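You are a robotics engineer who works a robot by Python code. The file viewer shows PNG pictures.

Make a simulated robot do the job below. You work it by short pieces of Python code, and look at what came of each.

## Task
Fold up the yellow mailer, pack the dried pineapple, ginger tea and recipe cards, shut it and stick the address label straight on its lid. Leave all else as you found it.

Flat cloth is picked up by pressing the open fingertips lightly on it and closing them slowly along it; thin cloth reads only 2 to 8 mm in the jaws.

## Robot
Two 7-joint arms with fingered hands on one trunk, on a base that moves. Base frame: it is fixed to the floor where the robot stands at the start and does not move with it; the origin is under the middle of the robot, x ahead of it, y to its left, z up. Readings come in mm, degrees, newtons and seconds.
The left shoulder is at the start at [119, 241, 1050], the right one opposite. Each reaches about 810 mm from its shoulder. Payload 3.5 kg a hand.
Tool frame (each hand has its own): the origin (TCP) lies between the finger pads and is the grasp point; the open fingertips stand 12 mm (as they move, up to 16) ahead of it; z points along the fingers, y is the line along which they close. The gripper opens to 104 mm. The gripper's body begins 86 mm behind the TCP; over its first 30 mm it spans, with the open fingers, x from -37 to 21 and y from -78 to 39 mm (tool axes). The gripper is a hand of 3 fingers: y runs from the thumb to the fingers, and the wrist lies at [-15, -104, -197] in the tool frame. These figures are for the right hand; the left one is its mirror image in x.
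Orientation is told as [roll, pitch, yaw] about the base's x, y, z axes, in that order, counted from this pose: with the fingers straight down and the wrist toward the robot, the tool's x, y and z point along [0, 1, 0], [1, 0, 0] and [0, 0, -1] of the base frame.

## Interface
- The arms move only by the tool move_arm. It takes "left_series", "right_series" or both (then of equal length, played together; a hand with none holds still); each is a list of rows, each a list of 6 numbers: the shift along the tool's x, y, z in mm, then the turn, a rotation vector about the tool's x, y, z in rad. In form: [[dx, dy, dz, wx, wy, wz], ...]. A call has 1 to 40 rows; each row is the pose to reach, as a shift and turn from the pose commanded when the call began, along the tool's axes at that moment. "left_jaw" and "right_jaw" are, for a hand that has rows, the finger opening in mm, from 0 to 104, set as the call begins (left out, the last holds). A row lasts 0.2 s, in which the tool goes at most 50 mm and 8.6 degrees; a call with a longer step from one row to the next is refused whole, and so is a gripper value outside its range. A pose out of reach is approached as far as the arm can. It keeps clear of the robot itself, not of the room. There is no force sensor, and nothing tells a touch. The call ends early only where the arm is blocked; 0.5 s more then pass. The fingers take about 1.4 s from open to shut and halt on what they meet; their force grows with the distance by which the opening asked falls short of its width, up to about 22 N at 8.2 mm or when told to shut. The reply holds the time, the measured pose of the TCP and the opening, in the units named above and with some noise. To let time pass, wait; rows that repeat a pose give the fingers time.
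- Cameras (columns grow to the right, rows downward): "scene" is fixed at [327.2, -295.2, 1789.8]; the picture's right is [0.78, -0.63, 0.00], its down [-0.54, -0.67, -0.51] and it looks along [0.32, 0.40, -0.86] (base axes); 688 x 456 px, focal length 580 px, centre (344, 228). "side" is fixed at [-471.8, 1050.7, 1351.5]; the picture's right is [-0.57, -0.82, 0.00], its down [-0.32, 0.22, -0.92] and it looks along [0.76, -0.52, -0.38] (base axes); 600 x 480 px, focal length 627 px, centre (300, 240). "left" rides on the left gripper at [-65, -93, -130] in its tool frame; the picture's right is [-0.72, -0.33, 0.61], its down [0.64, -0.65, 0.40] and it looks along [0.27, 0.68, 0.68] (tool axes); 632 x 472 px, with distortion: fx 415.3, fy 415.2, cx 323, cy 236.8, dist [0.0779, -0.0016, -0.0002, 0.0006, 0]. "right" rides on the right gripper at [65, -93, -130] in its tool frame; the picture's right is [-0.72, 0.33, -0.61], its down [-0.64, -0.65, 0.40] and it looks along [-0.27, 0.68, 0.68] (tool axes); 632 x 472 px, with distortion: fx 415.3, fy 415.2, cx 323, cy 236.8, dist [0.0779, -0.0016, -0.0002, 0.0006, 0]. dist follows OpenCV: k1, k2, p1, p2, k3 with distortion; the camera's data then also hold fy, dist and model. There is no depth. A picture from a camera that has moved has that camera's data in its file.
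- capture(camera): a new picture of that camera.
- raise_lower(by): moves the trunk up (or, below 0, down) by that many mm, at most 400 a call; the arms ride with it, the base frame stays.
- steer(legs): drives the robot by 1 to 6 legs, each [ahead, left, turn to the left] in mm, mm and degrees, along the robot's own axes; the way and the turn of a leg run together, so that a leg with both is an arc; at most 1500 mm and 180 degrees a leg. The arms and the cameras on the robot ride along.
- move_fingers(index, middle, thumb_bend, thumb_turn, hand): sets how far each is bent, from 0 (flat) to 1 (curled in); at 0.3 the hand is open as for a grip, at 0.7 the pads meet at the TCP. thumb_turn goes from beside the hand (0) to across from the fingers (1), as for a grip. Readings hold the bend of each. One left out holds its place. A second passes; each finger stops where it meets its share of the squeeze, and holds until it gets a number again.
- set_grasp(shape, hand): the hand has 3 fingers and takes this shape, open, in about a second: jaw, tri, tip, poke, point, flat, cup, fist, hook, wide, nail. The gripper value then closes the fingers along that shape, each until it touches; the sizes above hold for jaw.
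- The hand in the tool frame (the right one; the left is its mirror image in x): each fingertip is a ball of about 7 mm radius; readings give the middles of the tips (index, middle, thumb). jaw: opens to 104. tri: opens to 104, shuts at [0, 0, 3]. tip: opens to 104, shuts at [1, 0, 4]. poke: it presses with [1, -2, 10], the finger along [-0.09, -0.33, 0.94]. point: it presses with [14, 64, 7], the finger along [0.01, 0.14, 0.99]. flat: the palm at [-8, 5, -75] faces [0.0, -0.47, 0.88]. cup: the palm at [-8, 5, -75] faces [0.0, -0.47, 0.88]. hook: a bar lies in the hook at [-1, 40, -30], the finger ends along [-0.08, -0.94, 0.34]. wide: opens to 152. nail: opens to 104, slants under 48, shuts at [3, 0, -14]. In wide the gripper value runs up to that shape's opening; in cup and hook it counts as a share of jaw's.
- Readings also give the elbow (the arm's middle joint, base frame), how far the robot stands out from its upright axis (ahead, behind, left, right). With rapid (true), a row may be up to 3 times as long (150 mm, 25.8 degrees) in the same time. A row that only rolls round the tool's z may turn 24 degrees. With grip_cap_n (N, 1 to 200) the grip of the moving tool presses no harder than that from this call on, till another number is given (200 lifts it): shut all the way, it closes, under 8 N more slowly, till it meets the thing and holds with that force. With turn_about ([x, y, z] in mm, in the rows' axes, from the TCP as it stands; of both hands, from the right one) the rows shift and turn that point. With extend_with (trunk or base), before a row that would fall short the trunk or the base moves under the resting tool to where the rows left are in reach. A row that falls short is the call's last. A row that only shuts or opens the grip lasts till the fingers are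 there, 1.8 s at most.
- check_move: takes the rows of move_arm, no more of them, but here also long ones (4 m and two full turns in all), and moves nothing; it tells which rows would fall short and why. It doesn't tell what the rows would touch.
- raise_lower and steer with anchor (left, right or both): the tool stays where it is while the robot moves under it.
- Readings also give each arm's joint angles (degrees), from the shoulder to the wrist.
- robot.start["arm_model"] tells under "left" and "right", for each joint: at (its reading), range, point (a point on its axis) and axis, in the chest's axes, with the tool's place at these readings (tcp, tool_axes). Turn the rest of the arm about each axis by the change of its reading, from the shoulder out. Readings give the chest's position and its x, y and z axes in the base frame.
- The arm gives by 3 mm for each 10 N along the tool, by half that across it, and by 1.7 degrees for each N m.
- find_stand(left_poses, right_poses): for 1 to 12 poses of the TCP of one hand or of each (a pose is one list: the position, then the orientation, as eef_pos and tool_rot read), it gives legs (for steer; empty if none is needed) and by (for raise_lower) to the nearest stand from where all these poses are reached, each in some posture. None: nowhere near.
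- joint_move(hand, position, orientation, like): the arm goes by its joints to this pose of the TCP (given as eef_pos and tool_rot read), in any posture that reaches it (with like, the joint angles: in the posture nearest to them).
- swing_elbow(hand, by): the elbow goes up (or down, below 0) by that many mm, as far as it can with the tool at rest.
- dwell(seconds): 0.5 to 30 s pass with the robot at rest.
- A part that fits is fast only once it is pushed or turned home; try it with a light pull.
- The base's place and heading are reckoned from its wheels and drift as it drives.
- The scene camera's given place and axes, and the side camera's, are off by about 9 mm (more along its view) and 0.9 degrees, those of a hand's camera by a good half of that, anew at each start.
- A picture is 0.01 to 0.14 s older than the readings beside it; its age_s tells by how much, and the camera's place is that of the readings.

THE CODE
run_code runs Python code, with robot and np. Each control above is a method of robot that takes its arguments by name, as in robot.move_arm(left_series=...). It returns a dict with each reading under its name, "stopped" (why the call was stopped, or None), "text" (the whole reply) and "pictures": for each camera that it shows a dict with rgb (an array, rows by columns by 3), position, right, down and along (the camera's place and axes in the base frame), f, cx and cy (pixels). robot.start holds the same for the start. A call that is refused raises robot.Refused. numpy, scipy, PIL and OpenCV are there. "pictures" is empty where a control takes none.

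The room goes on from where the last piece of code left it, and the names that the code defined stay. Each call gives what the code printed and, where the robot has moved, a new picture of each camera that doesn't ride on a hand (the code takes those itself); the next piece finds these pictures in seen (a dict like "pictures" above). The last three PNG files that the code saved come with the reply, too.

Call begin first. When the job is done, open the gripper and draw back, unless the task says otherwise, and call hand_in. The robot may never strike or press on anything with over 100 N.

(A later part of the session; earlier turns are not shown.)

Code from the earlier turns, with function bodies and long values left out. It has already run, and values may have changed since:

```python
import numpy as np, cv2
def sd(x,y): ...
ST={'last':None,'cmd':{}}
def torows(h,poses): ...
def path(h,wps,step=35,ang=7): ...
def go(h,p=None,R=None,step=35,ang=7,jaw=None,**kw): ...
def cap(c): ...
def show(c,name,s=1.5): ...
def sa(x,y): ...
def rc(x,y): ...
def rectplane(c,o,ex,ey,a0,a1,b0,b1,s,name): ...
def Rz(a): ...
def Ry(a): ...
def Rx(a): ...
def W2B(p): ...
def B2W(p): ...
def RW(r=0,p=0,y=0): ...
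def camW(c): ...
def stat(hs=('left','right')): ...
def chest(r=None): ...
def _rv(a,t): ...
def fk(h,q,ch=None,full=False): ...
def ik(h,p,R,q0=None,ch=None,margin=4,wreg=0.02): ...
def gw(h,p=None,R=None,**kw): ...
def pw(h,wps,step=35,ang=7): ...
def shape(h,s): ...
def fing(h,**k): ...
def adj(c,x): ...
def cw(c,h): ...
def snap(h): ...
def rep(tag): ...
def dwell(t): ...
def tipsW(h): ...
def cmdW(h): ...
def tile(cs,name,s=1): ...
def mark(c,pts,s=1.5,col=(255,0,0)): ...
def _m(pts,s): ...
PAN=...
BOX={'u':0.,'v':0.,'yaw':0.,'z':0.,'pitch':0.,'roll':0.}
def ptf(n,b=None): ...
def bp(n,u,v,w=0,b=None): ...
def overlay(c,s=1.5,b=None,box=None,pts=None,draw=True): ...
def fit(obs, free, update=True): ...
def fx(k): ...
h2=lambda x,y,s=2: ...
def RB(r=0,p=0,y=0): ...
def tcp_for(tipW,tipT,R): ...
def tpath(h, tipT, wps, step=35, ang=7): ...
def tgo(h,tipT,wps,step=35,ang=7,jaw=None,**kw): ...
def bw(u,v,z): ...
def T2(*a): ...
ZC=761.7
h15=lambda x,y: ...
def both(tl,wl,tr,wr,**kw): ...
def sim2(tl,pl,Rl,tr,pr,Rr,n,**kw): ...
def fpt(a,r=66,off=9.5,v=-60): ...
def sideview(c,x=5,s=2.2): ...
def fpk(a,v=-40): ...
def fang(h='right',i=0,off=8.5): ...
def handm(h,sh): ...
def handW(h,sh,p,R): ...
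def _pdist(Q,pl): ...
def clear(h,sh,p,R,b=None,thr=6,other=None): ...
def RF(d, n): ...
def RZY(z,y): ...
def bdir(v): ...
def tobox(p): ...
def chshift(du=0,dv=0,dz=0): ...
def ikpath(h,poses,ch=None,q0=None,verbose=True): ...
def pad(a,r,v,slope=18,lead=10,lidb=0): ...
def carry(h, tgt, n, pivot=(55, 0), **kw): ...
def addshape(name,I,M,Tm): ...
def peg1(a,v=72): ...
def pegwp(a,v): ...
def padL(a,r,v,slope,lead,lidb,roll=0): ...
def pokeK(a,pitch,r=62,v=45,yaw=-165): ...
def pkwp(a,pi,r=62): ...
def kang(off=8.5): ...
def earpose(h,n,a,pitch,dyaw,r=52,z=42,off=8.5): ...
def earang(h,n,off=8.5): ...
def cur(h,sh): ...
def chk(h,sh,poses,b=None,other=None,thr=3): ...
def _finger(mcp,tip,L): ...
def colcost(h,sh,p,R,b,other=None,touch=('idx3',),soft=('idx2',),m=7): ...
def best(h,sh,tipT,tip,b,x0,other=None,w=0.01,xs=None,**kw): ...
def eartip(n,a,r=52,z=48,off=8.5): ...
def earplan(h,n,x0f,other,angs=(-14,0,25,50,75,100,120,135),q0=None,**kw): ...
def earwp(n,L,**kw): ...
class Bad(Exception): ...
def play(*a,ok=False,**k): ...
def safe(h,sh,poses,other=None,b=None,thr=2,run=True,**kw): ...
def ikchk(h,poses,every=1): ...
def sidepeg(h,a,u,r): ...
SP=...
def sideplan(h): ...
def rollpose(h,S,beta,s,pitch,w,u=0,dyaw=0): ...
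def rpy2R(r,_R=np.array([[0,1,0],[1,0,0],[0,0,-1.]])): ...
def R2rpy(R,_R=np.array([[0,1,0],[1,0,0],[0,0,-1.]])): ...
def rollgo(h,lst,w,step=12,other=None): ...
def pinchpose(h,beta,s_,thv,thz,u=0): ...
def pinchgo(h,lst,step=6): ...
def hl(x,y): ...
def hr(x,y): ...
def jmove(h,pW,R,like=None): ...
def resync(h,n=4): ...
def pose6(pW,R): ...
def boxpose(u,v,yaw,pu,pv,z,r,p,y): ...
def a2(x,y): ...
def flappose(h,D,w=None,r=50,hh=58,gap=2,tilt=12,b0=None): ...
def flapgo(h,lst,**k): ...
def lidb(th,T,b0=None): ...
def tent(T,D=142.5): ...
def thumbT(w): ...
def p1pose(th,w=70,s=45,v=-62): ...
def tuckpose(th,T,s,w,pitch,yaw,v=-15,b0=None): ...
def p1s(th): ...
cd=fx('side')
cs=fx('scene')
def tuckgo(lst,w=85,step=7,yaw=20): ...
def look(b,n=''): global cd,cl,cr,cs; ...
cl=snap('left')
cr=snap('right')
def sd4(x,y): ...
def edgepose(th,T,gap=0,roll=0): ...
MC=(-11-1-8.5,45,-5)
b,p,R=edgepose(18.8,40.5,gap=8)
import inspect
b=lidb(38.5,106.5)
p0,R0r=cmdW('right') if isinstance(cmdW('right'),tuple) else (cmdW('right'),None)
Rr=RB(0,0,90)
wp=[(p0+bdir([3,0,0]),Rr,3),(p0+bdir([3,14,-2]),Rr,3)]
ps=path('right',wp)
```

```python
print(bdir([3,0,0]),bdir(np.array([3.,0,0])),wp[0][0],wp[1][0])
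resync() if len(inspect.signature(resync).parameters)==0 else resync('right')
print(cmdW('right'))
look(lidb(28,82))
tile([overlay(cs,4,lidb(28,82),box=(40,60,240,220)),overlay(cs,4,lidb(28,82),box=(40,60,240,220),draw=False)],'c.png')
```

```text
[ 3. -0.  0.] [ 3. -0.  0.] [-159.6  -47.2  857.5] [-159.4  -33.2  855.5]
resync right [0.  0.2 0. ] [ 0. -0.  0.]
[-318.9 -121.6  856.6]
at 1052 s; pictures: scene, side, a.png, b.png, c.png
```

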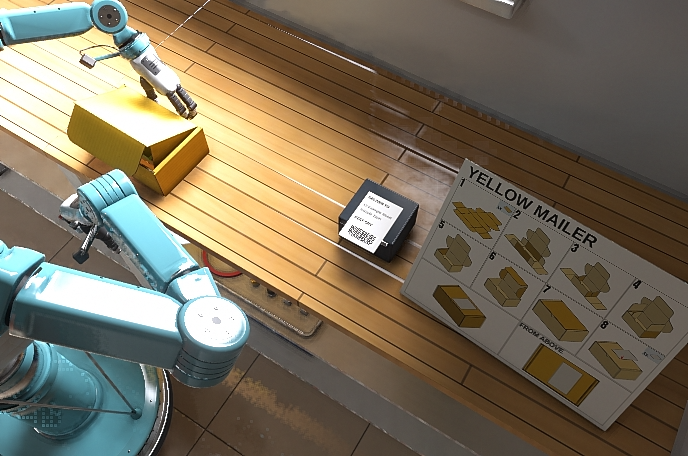

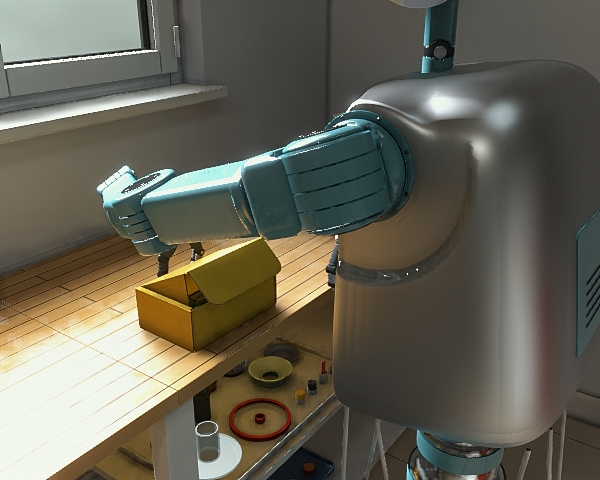

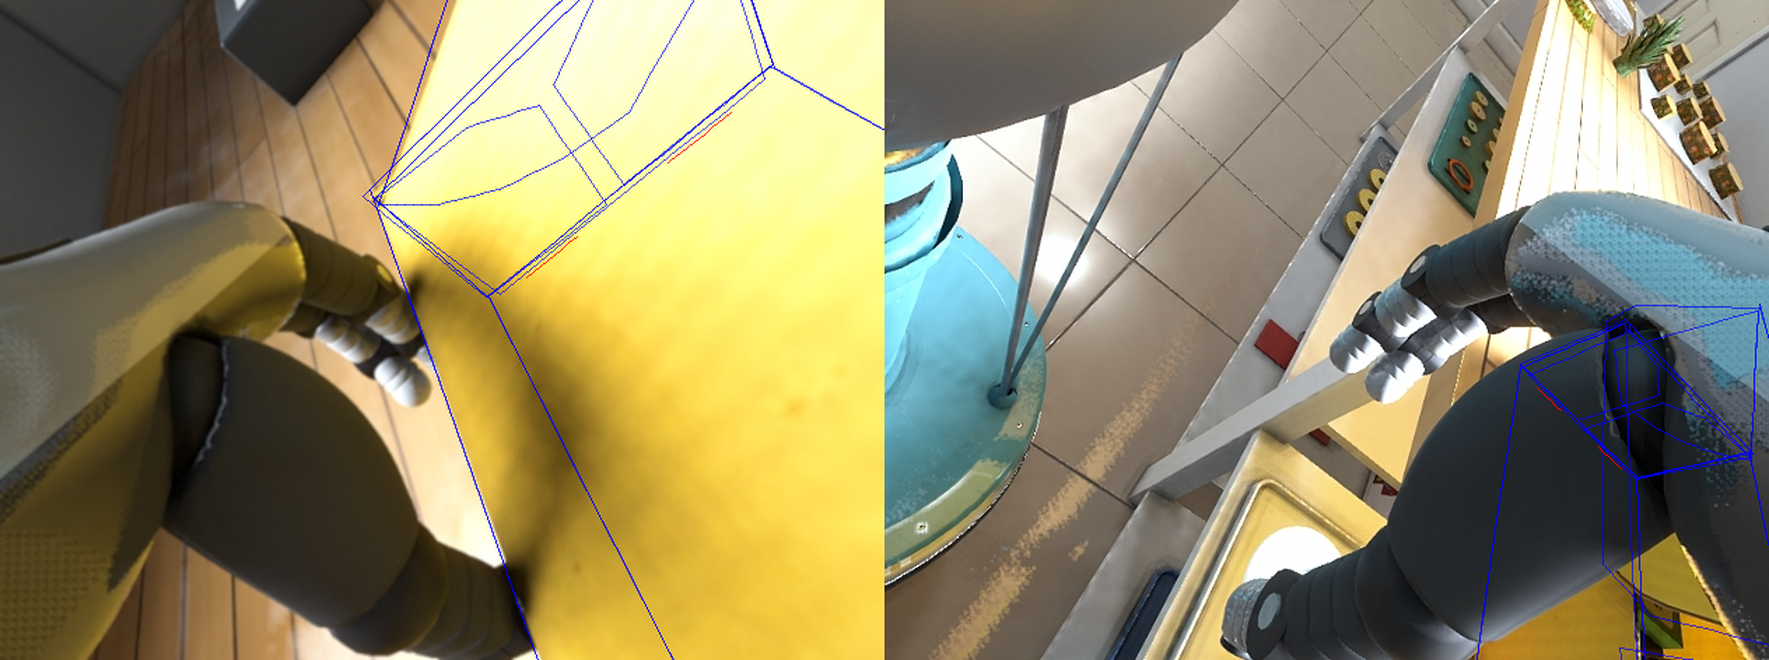

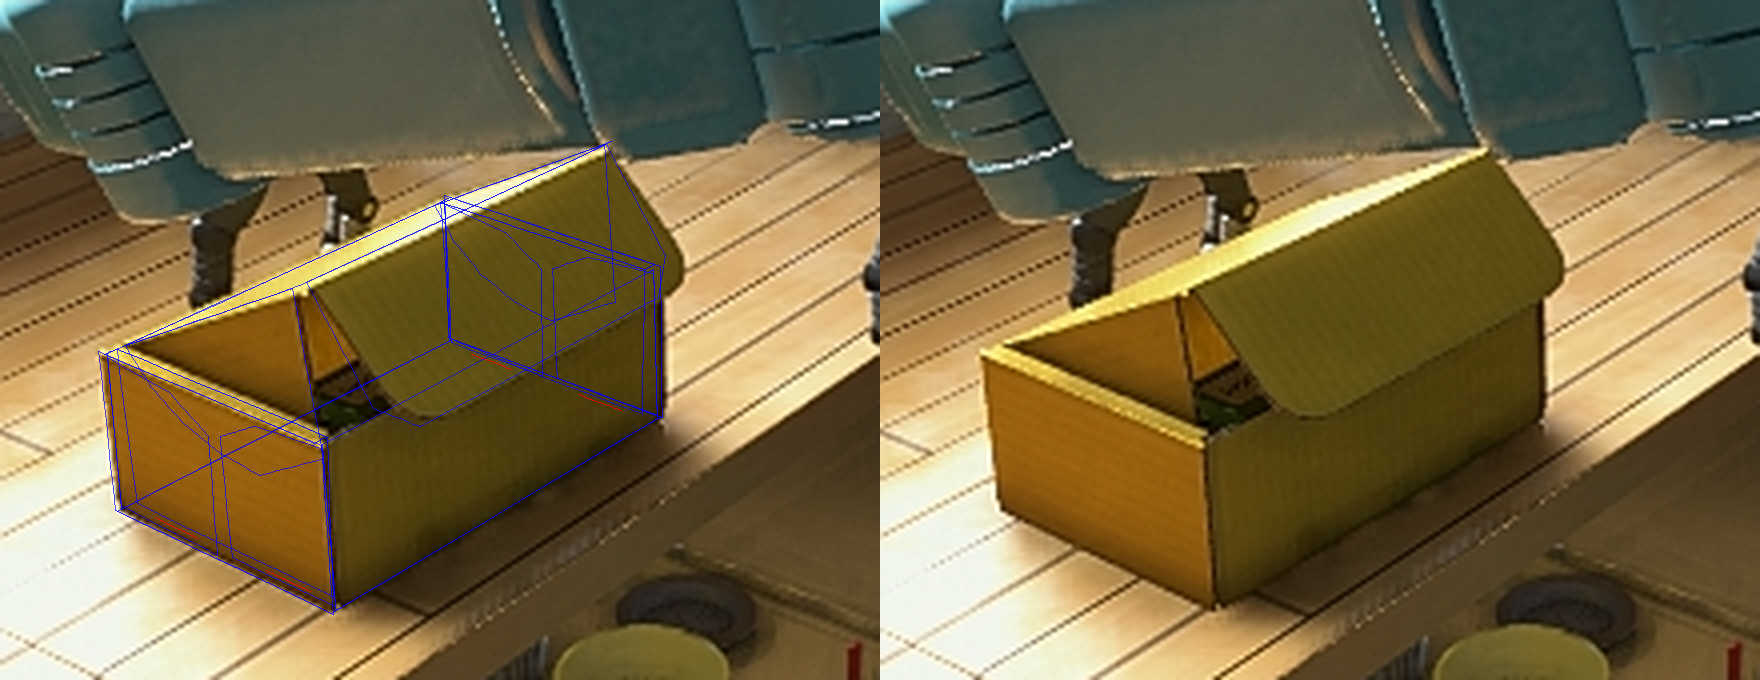

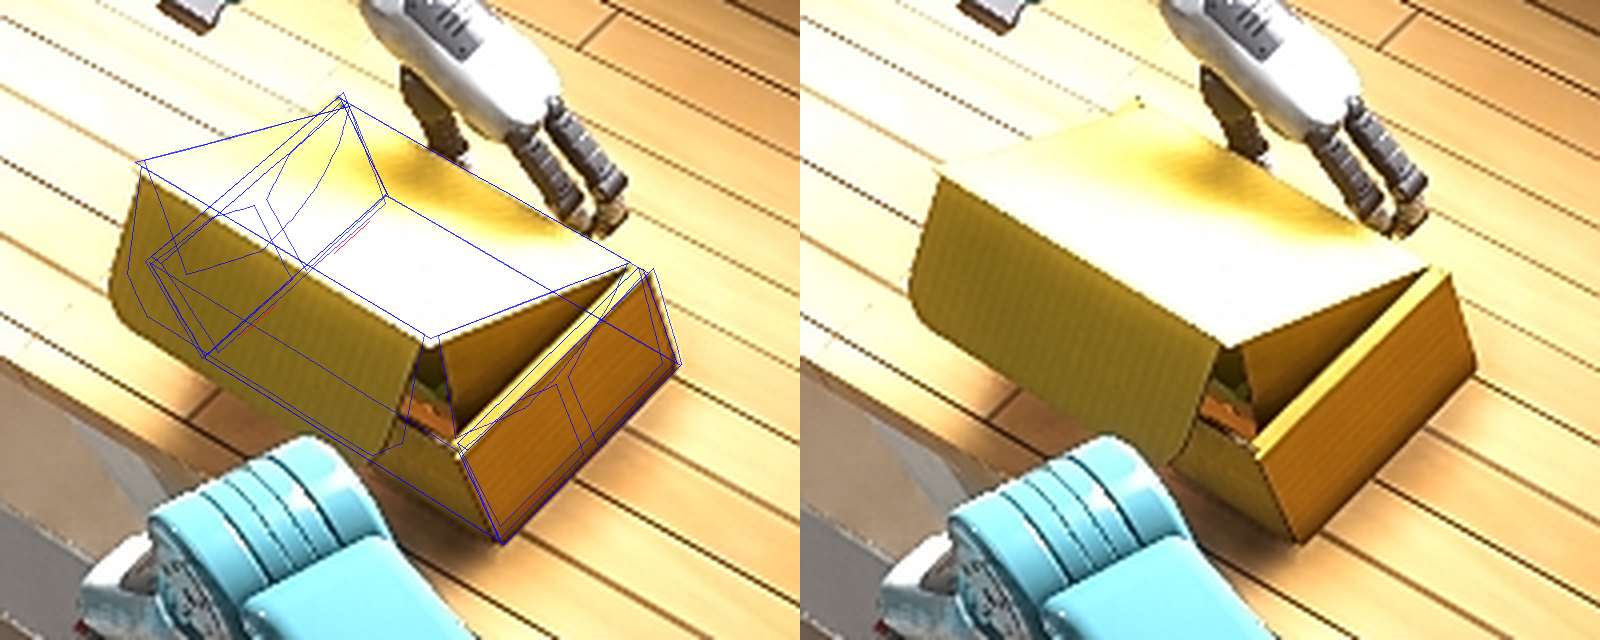

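```python
b=lidb(26,70)
print('bp',bp('T',366,0,0,b),'tcp_for',tcp_for(bp('T',366,0,0,b),MC,RB(0,0,90)),'B2W',B2W(tcp_for(bp('T',366,0,0,b),MC,RB(0,0,90))))
print('hinge',tobox(bp('Ld',152,0,0,b)),'crease',tobox(bp('Ld',291,0,0,b)),'tip',tobox(bp('T',366,0,0,b)))
def mvB(h,wps,maxlen=250,jaw=None,ang=5,other=None,run=True):
    """wps: base-frame (p,R,step); refuses long or unreachable paths"""
    ps=path(h,wps,ang=ang)
    P=[ST['cmd'][h][0]]+[np.array(w[0],float) for w in wps]
    L=sum(np.linalg.norm(P[i+1]-P[i]) for i in range(len(P)-1))
    if L>maxlen: raise Bad('too long %.0f'%L)
    if ikchk(h,ps)>3: raise Bad('ik')
    if run: play(**{h:ps},**({} if jaw is None else {h[0]+'j':jaw}))
    return ps
tile([overlay(cd,4,b,box=(110,200,330,370)),overlay(cs,4,b,box=(40,60,240,230))],'c.png')
```

```text
bp [-188.7    8.1  851.5] tcp_for [381.  503.6 846.5] B2W [-209.8  -36.7  846.5]
hinge [68.2 -0.  81. ] crease [-56.8   0.  141.9] tip [-110.7   -0.    89.8]
at 1052 s; pictures: c.png
```

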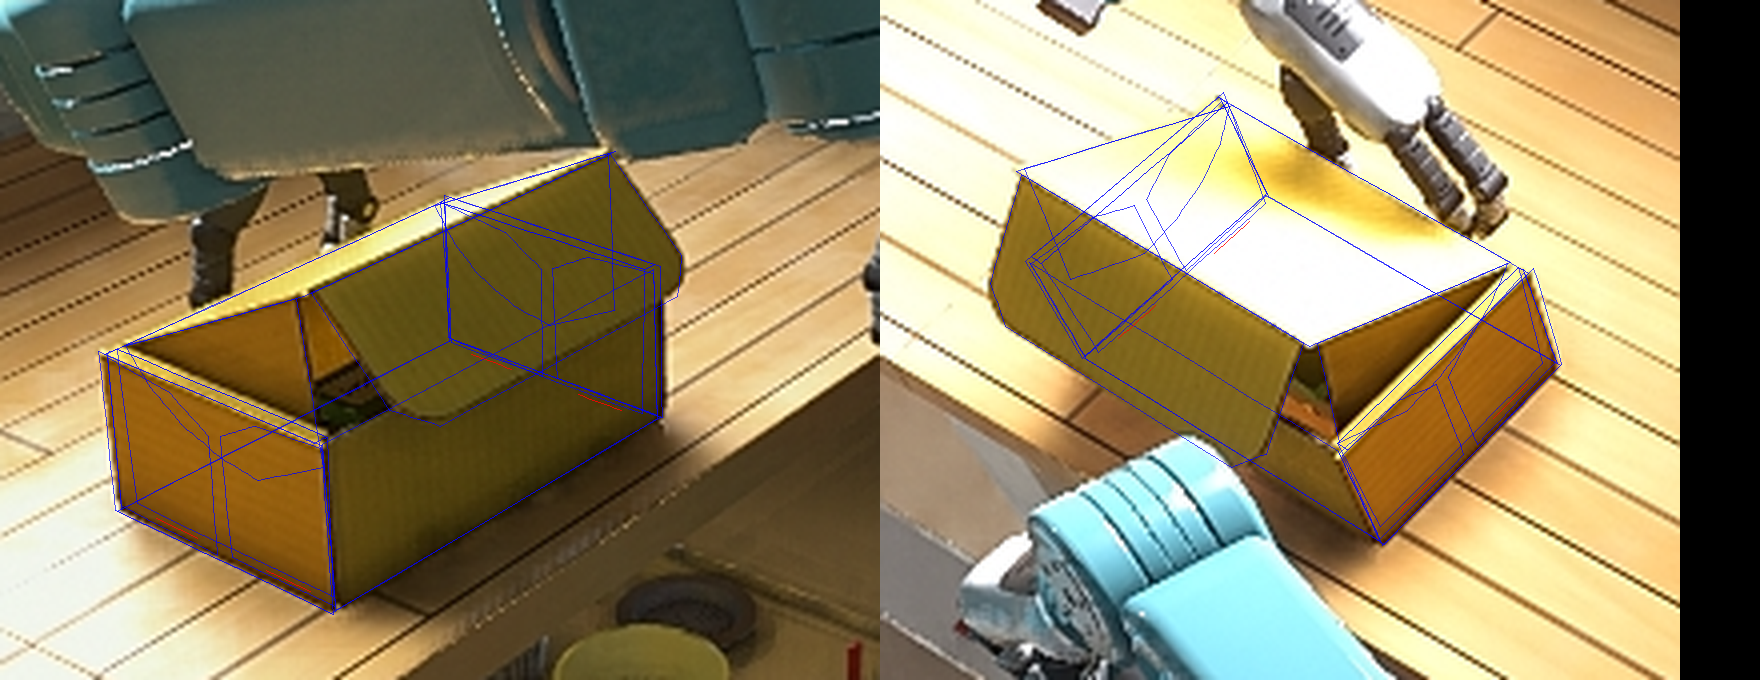

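```python
RL=RB(0,0,-88);LT=(-3,0,3.5)
def lidL(th,r,w=-8.5,v=0): return tcp_for(bp('Ld',152+r,v,w,lidb(th,90)),LT,RL)
pt=lidL(38.5,45);print(tobox(bp('Ld',197,0,-8.5,lidb(38.5,90))),B2W(pt))
p0=cmdW('left');ptW=B2W(pt)
wp=[(W2B(p0+[8,0,0]),RL,10),(W2B([p0[0]+8,p0[1],ptW[2]+5]),RL,25),(W2B(ptW+[0,0,5]),RL,20),(pt,RL,5)]
ps=mvB('left',wp,run=False)
print(chk('left','jaw',ps,b=lidb(26,70)))
print(chk('left','jaw',[ps[-1]],b=lidb(38.5,108)))
def edge2(th,T,du=0,v=5):
    b=lidb(th,T);t=bp('T',366,v,0,b)+[du,0,0];R=RB(0,0,90);return tcp_for(t,MC,R),R
for a in [(26,70,-12),(26,70),(30,74),(35,80),(38,90),(39,100),(39,112.3)]: print(a,B2W(edge2(*a)[0]))
```

```text
[ 38.2   0.  115.6] [-36.8   6.4 880.8]
Traceback (most recent call last):
  File "code173", line 7, in <module>
    print(chk('left','jaw',ps,b=lidb(26,70)))
          ~~~^^^^^^^^^^^^^^^^^^^^^^^^^^^^^^^
KeyError: 'jaw'
at 1052 s; pictures: scene, side
```

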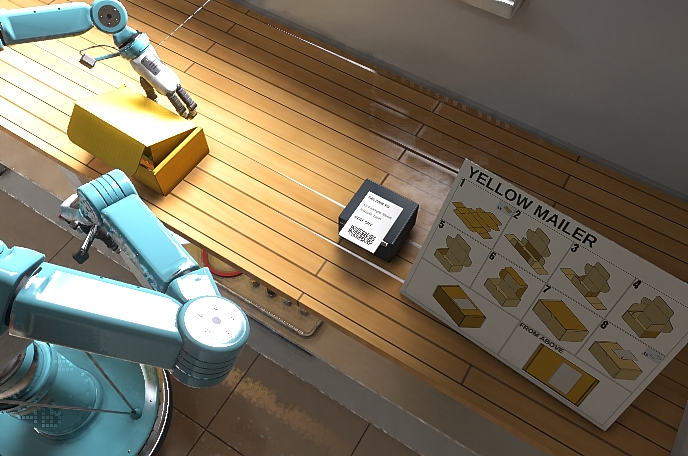

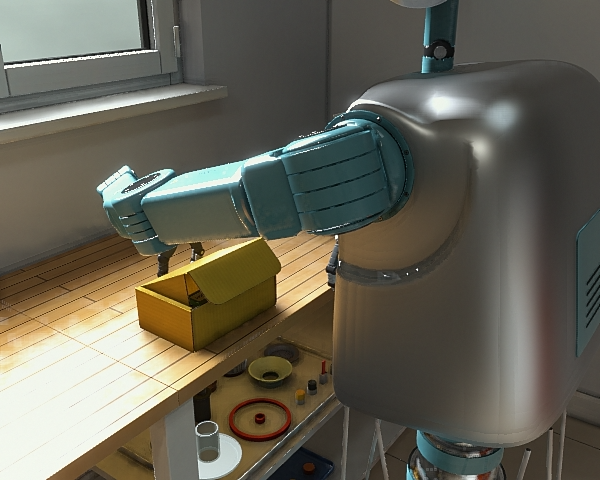

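```python
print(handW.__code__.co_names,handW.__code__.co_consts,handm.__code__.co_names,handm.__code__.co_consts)
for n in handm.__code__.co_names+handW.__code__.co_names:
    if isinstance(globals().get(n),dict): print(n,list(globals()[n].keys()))
for k in [70,('jaw',70),'jaw70']:
    try: print(k,clear('left',k,*ps[-1],b=lidb(38.5,108)))
    except Exception as e: print(k,repr(e))
```

```text
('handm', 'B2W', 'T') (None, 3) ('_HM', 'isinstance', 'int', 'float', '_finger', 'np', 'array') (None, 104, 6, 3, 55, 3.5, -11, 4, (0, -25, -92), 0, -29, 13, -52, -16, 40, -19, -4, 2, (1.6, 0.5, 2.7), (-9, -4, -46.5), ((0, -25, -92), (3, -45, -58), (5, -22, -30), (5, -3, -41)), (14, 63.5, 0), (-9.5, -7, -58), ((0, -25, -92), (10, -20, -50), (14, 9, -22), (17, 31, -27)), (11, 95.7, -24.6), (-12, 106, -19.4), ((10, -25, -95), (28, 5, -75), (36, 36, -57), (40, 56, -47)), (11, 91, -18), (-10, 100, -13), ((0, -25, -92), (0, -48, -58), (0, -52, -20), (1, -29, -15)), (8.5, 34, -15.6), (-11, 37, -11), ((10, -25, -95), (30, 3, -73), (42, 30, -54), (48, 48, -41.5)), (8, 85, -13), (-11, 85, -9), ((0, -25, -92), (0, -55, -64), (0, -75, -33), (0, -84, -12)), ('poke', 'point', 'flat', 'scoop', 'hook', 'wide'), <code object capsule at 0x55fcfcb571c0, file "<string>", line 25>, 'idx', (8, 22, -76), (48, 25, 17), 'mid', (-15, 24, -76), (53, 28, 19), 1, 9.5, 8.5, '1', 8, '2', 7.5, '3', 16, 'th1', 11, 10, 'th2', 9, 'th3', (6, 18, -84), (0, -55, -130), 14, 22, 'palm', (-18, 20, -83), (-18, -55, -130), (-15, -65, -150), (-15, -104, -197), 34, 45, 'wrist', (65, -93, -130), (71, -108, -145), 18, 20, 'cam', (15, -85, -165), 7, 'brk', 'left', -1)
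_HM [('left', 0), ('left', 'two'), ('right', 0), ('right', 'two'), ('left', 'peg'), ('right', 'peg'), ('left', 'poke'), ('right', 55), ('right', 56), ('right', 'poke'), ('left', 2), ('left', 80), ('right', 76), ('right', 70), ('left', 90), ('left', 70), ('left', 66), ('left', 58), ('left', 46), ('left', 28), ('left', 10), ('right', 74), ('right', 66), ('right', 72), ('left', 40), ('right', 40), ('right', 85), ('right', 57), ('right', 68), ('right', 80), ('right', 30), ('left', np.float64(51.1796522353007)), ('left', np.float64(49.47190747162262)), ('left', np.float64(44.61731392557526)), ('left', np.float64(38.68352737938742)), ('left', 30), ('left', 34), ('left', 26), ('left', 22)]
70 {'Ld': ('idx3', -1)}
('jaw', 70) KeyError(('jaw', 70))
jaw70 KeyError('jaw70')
at 1052 s; pictures: none, as the robot has not moved
```

```python
b=lidb(26,70)
chk('left',70,ps,b=b,thr=2)
mvB('left',wp,jaw=70)
def edge2(th,T,du=0,v=5):
    b=lidb(th,T);t=bp('T',366,v,0,b)+[du,0,0];R=RB(0,0,90);return tcp_for(t,MC,R),R
for a in [(26,70,-12),(26,70),(30,74),(35,80),(38,90),(39,100),(39,112.3)]: print(a,B2W(edge2(*a)[0]))
wr=[(*edge2(26,70,-40),25),(*edge2(26,70,-10),12)]
ps=mvB('right',wr,run=False);chk('right',70,ps,b=b,other=cur('left',70),thr=2)
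print(clear('right',70,*edge2(39,112.3),b=lidb(39,112.3),other=cur('left',70),thr=15))
mvB('right',wr,jaw=70)
look(b)
```

```text
(26, 70, -12) [-221.7  -31.7  846.5]
(26, 70) [-209.7  -31.7  846.5]
(30, 74) [-205.2  -31.7  855.1]
(35, 80) [-197.7  -31.8  864.3]
(38, 90) [-186.5  -31.9  864.1]
(39, 100) [-175.2  -32.1  859.5]
(39, 112.3) [-160.4  -32.2  853.3]
{'F': ('mid3', -2), 'Ld': ('palm', 10), 'T': ('mid2', -1), 'DR': ('th3', 14)}
at 1056 s; pictures: scene, side, a.png, b.png
```

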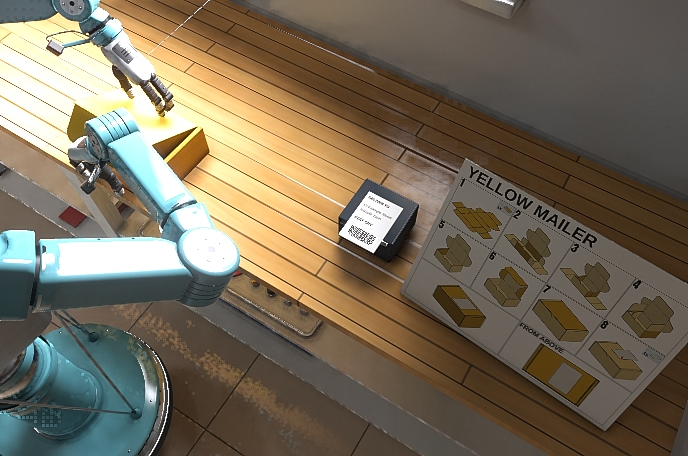

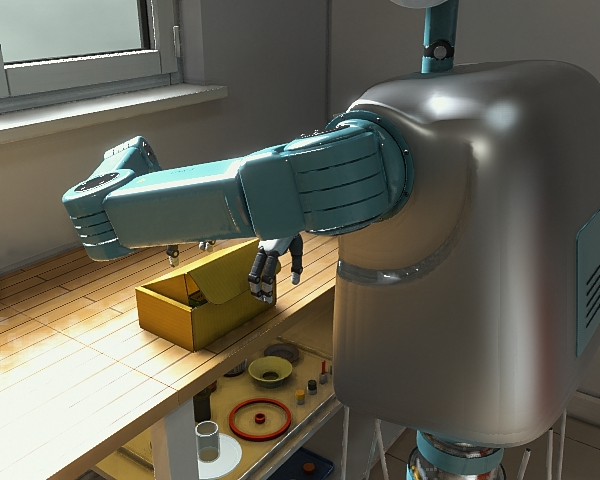

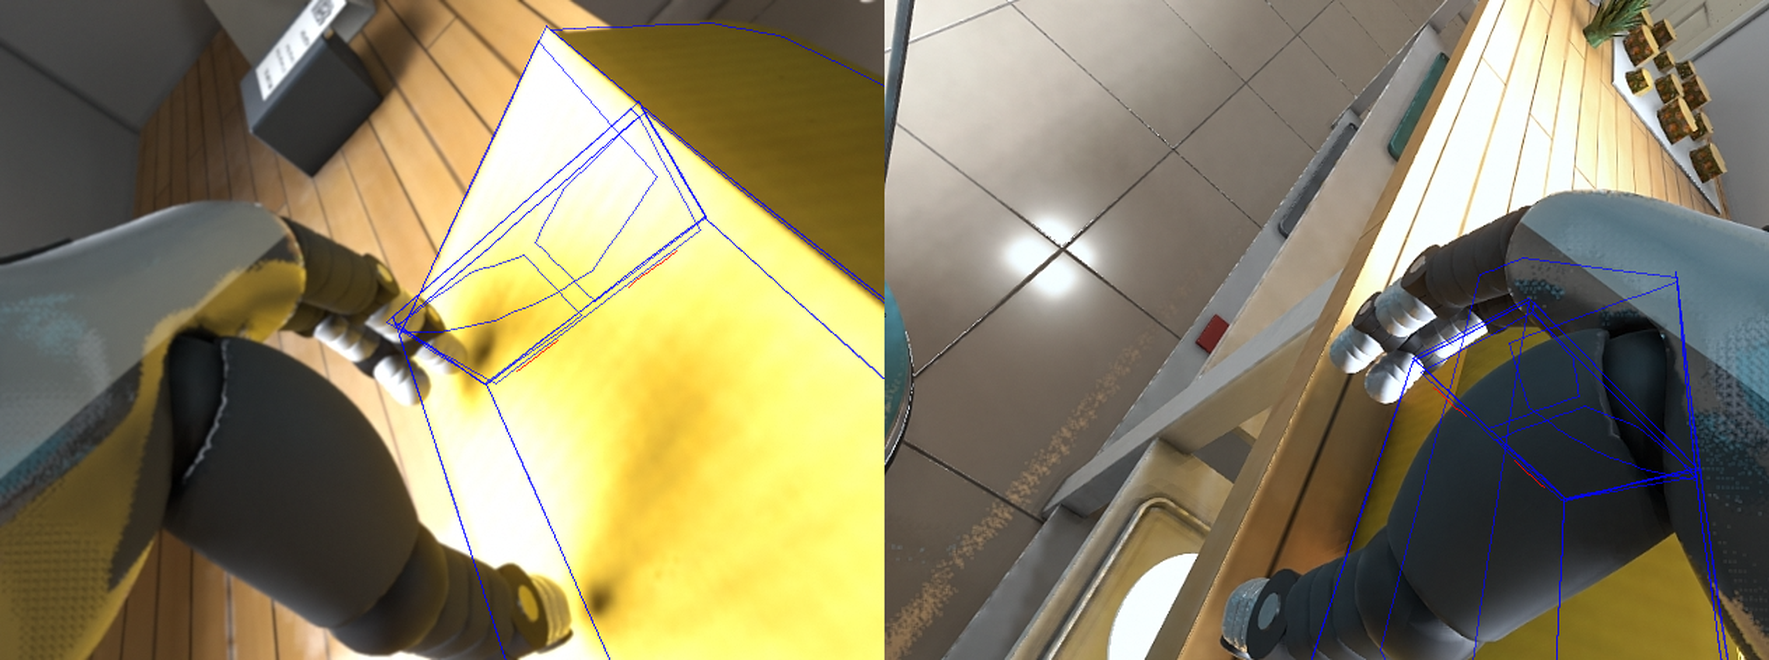

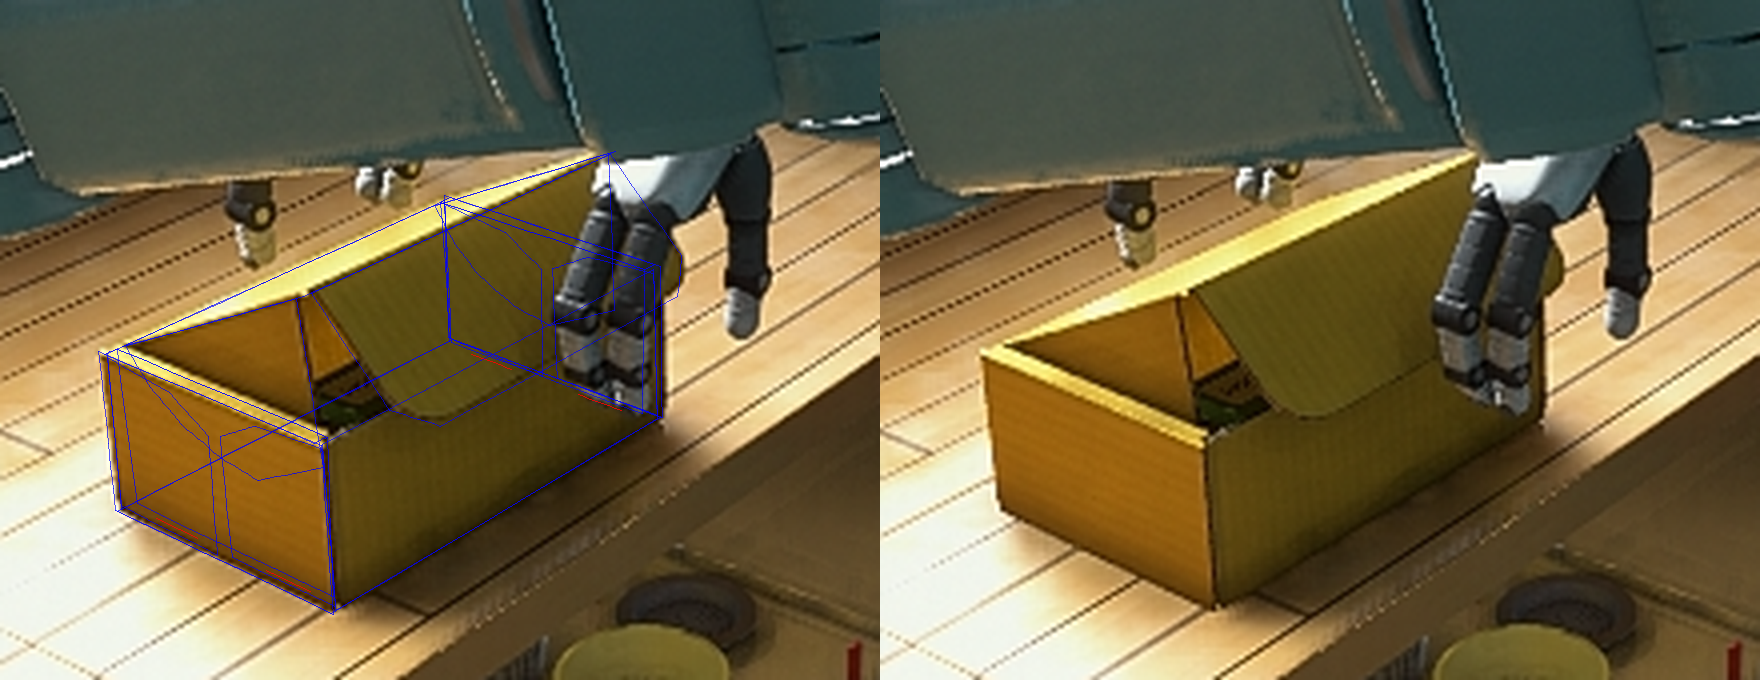

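```python
wr=[(*edge2(26,70),5),(*edge2(27,74),4),(*edge2(31,78),5),(*edge2(36,84),5),(*edge2(38.5,92),5),(*edge2(39,100),5)]
mvB('right',wr,jaw=70)
print([tobox(x).round(1) for x in tipsW('right')],[tobox(x).round(1) for x in tipsW('left')])
look(lidb(38,97))
```

```text
[array([-104.9,    1.1,   93.9]), array([-88.4,   1.8,  94.6]), array([-98.4, -83.6,  94.3])] [array([ 39.1, -41.2, 117.5]), array([ 56.2, -41.1, 117.4]), array([ 40.6,  44.1, 118.6])]
at 1059 s; pictures: scene, side, a.png, b.png
```

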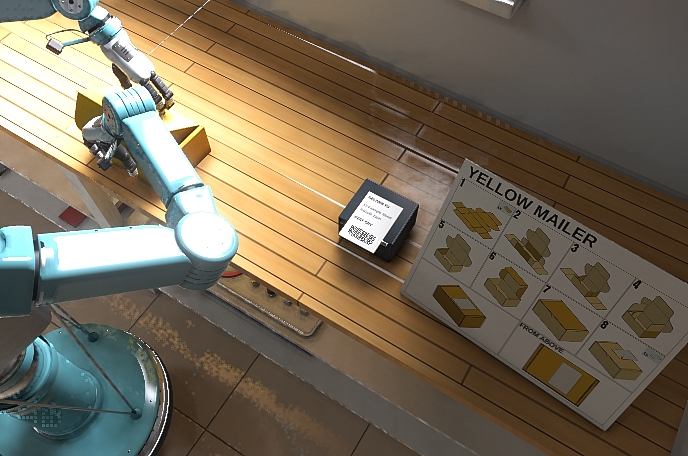

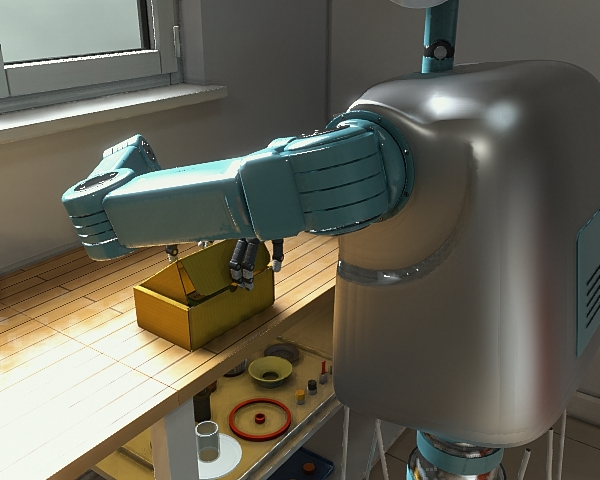

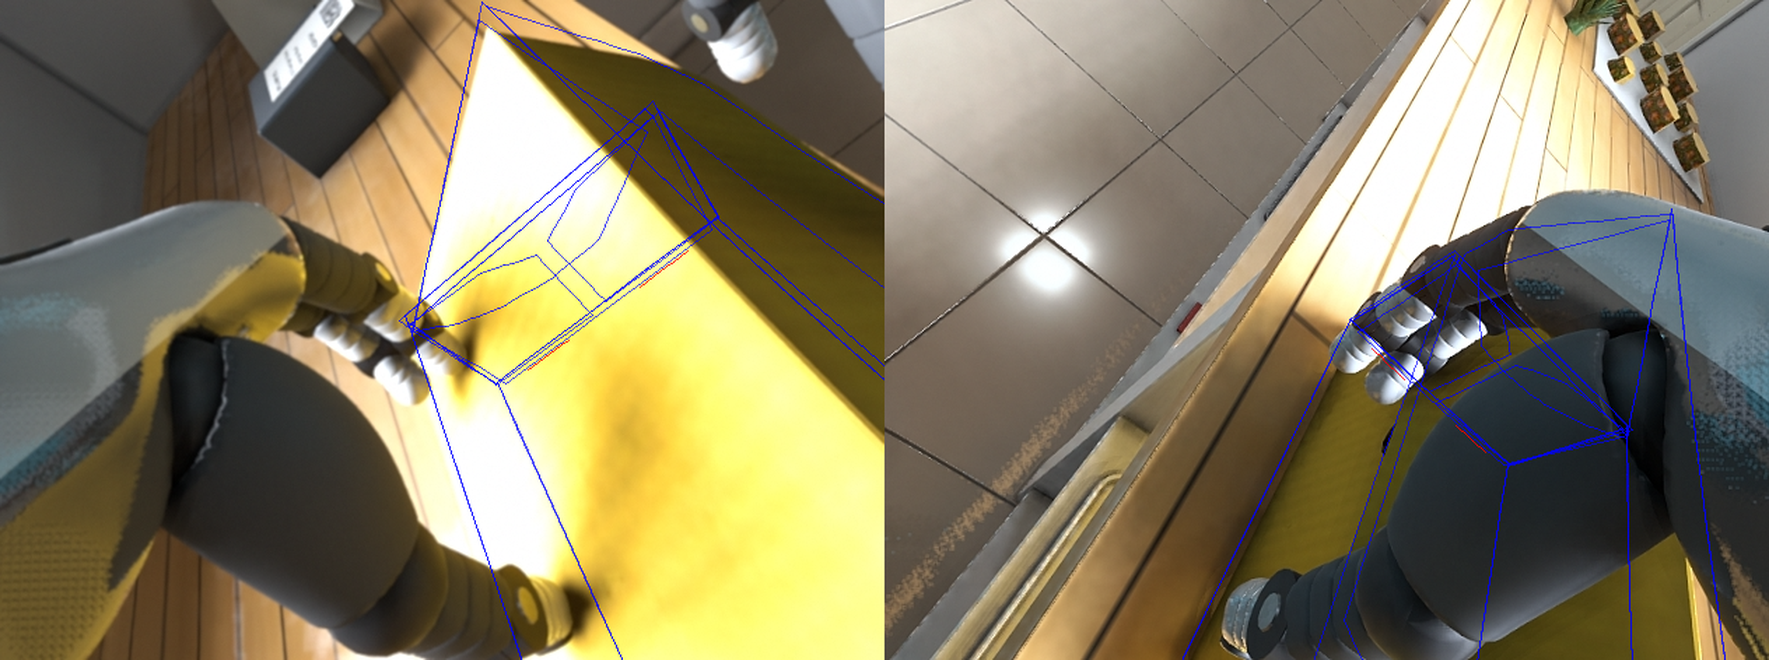

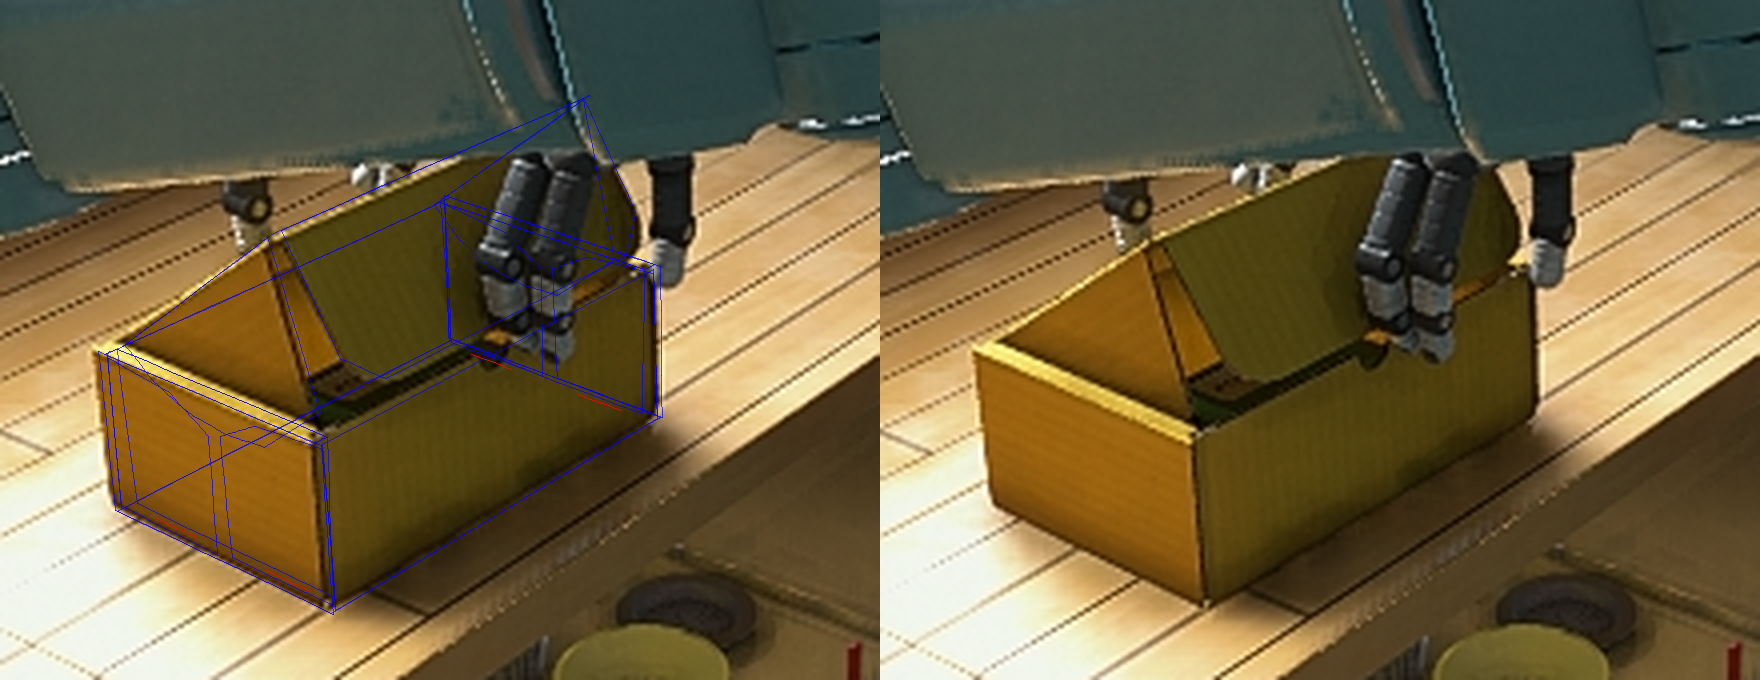

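```python
BOX['u']+=5.5
b=lidb(35.5,94)
tile([overlay(cd,4,b,box=(110,200,330,370)),overlay(cl,1.4,b)],'c.png')
# aim middle fingertip centre at box (-70.5,0,89)
tipm=tipsW('right')[1];print(tobox(tipm))
Rr=RB(0,0,90);p0=cmdW('right')
d=bw(-70.5,0,ZC+89)-tipm;print(d)
mvB('right',[(W2B(p0+d),Rr,3)],maxlen=40,jaw=70)
print([tobox(x).round(1) for x in tipsW('right')],[tobox(x).round(1) for x in tipsW('left')])
look(lidb(35,108))
```

```text
[-93.9   1.8  94.6]
[23.3 -2.  -5.6]
[array([-86.2,  -1. ,  87.6]), array([-69.7,  -0.3,  88.3]), array([-79.9, -85.6,  87.8])] [array([ 29.7, -41.1, 114.6]), array([ 48.4, -41.2, 114.9]), array([ 33.1,  44. , 116.6])]
at 1061 s; pictures: scene, side, c.png, a.png, b.png
```

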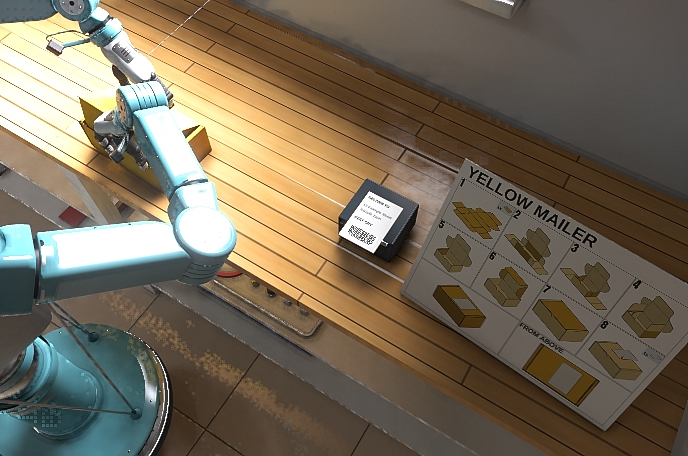

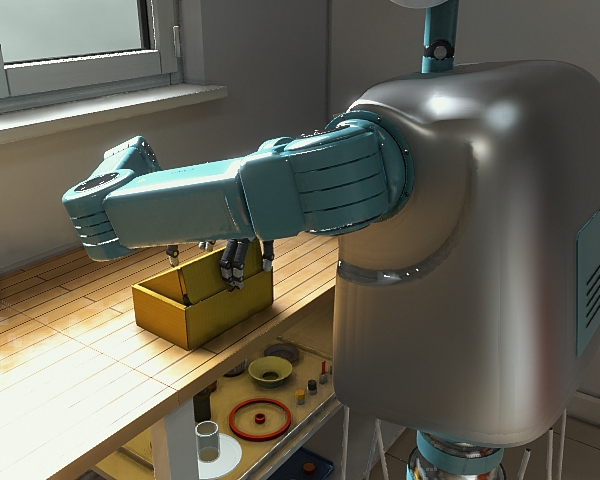

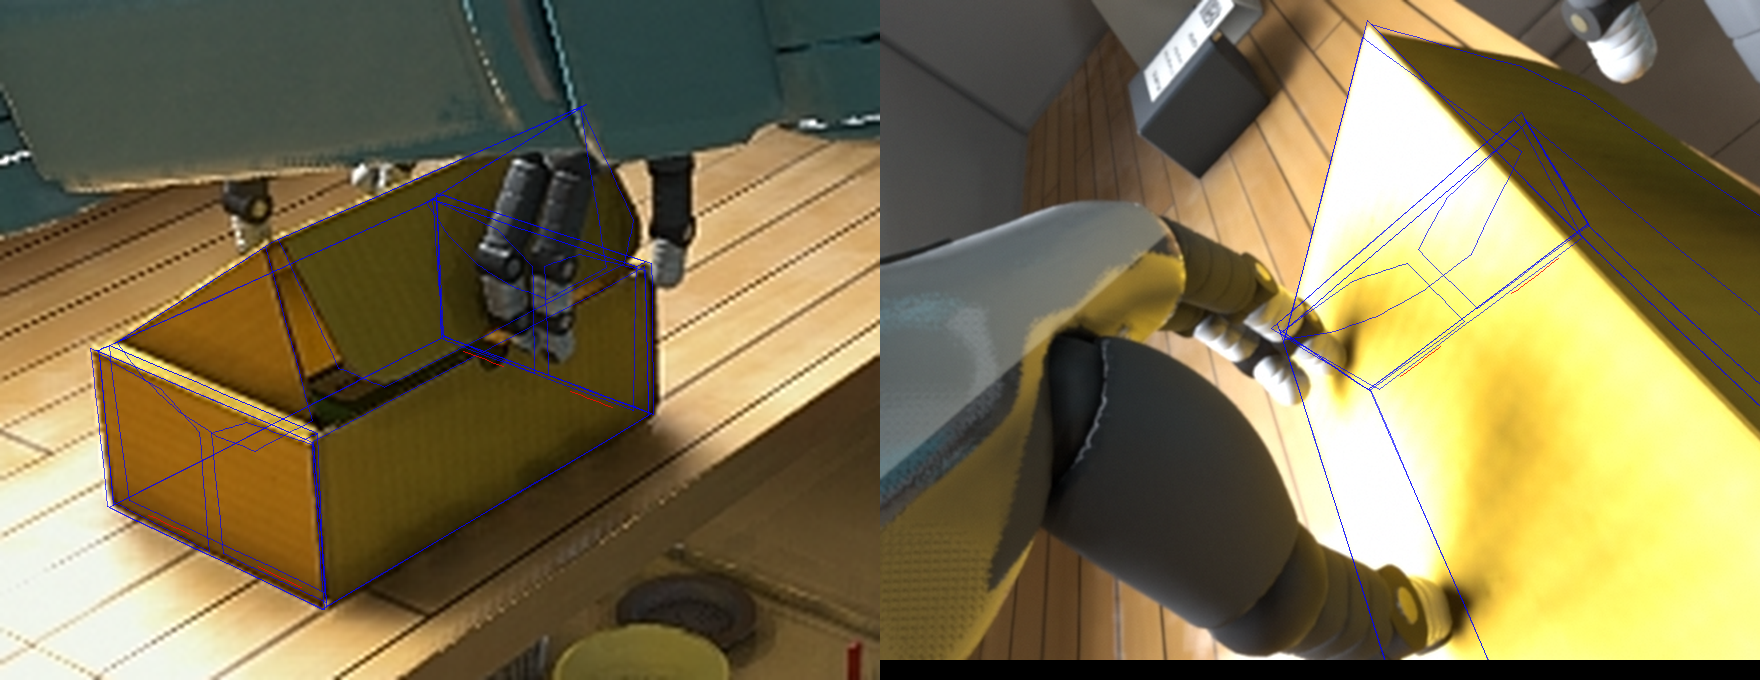

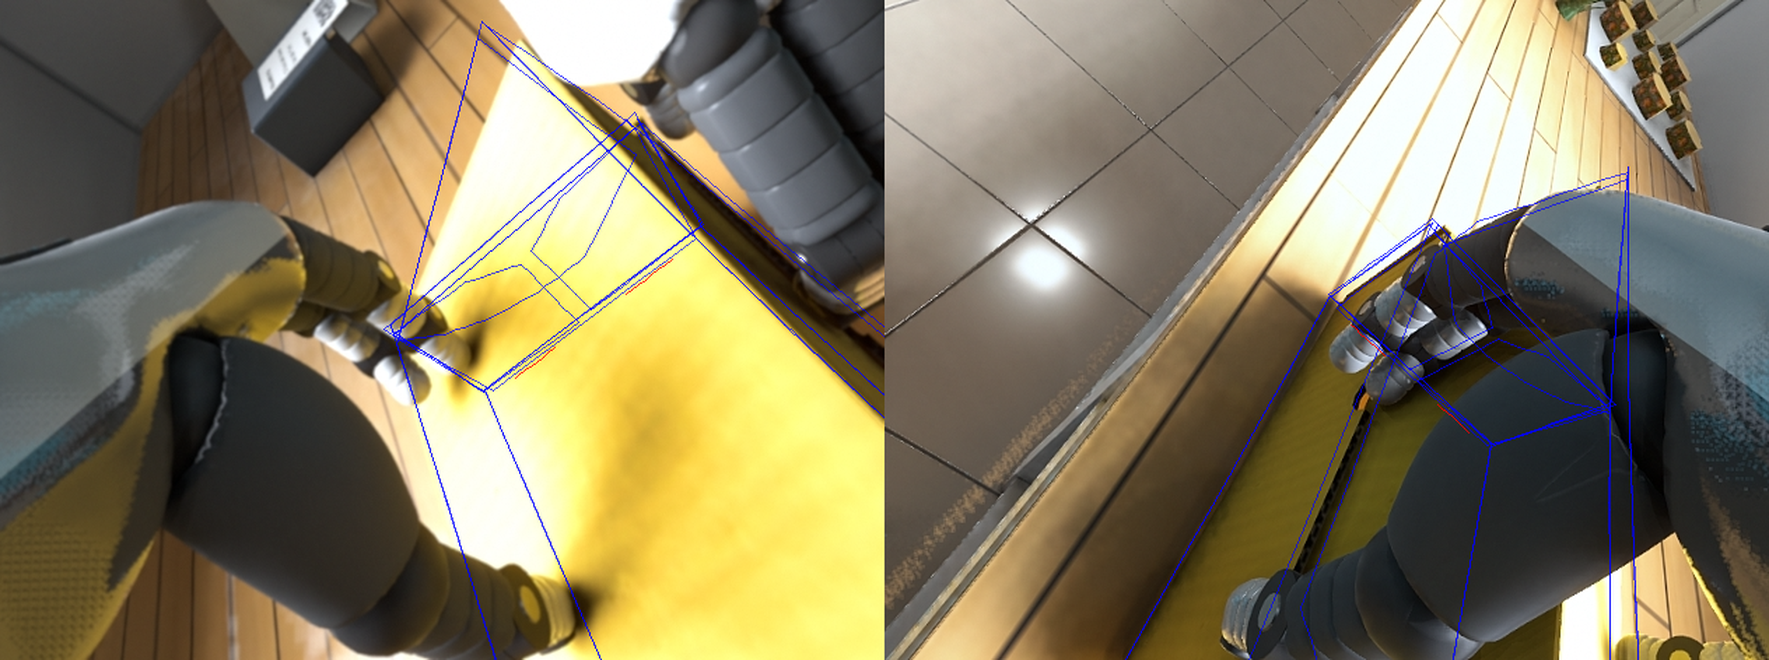

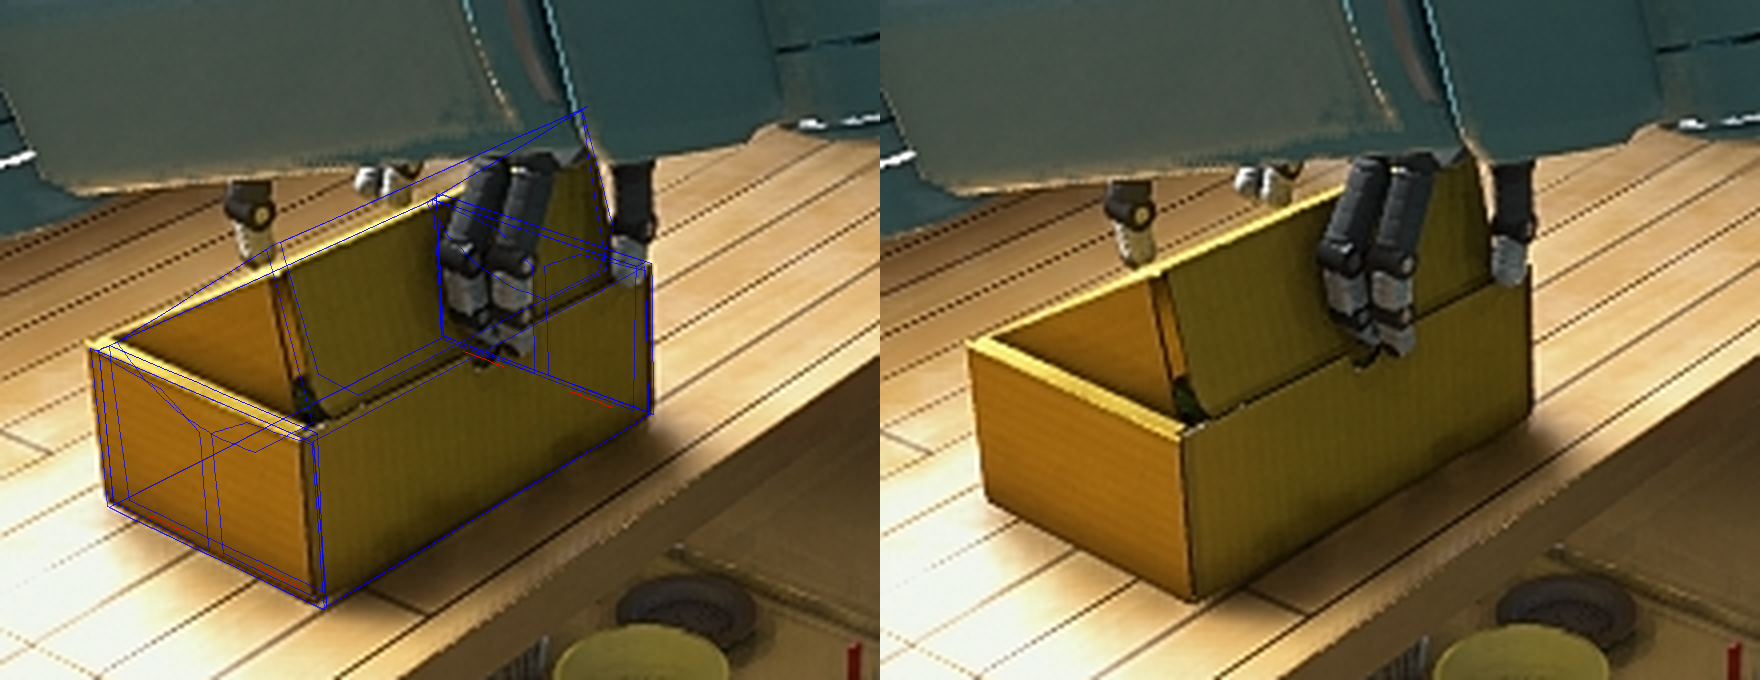

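```python
b=dict(BOX);b['u']+=4.5;b=lidb(30,103,b)
tile([overlay(cr,5,b,box=(250,240,400,420),draw=False),overlay(cr,5,b,box=(250,240,400,420))],'a.png')
tile([overlay(cd,8,b,box=(170,240,280,320),draw=False),overlay(cd,8,b,box=(170,240,280,320))],'b.png')
tile([overlay(cl,3,b,box=(330,0,632,280),draw=False),overlay(cl,3,b,box=(330,0,632,280))],'c.png')
```

```text
at 1061 s; pictures: a.png, b.png, c.png
```

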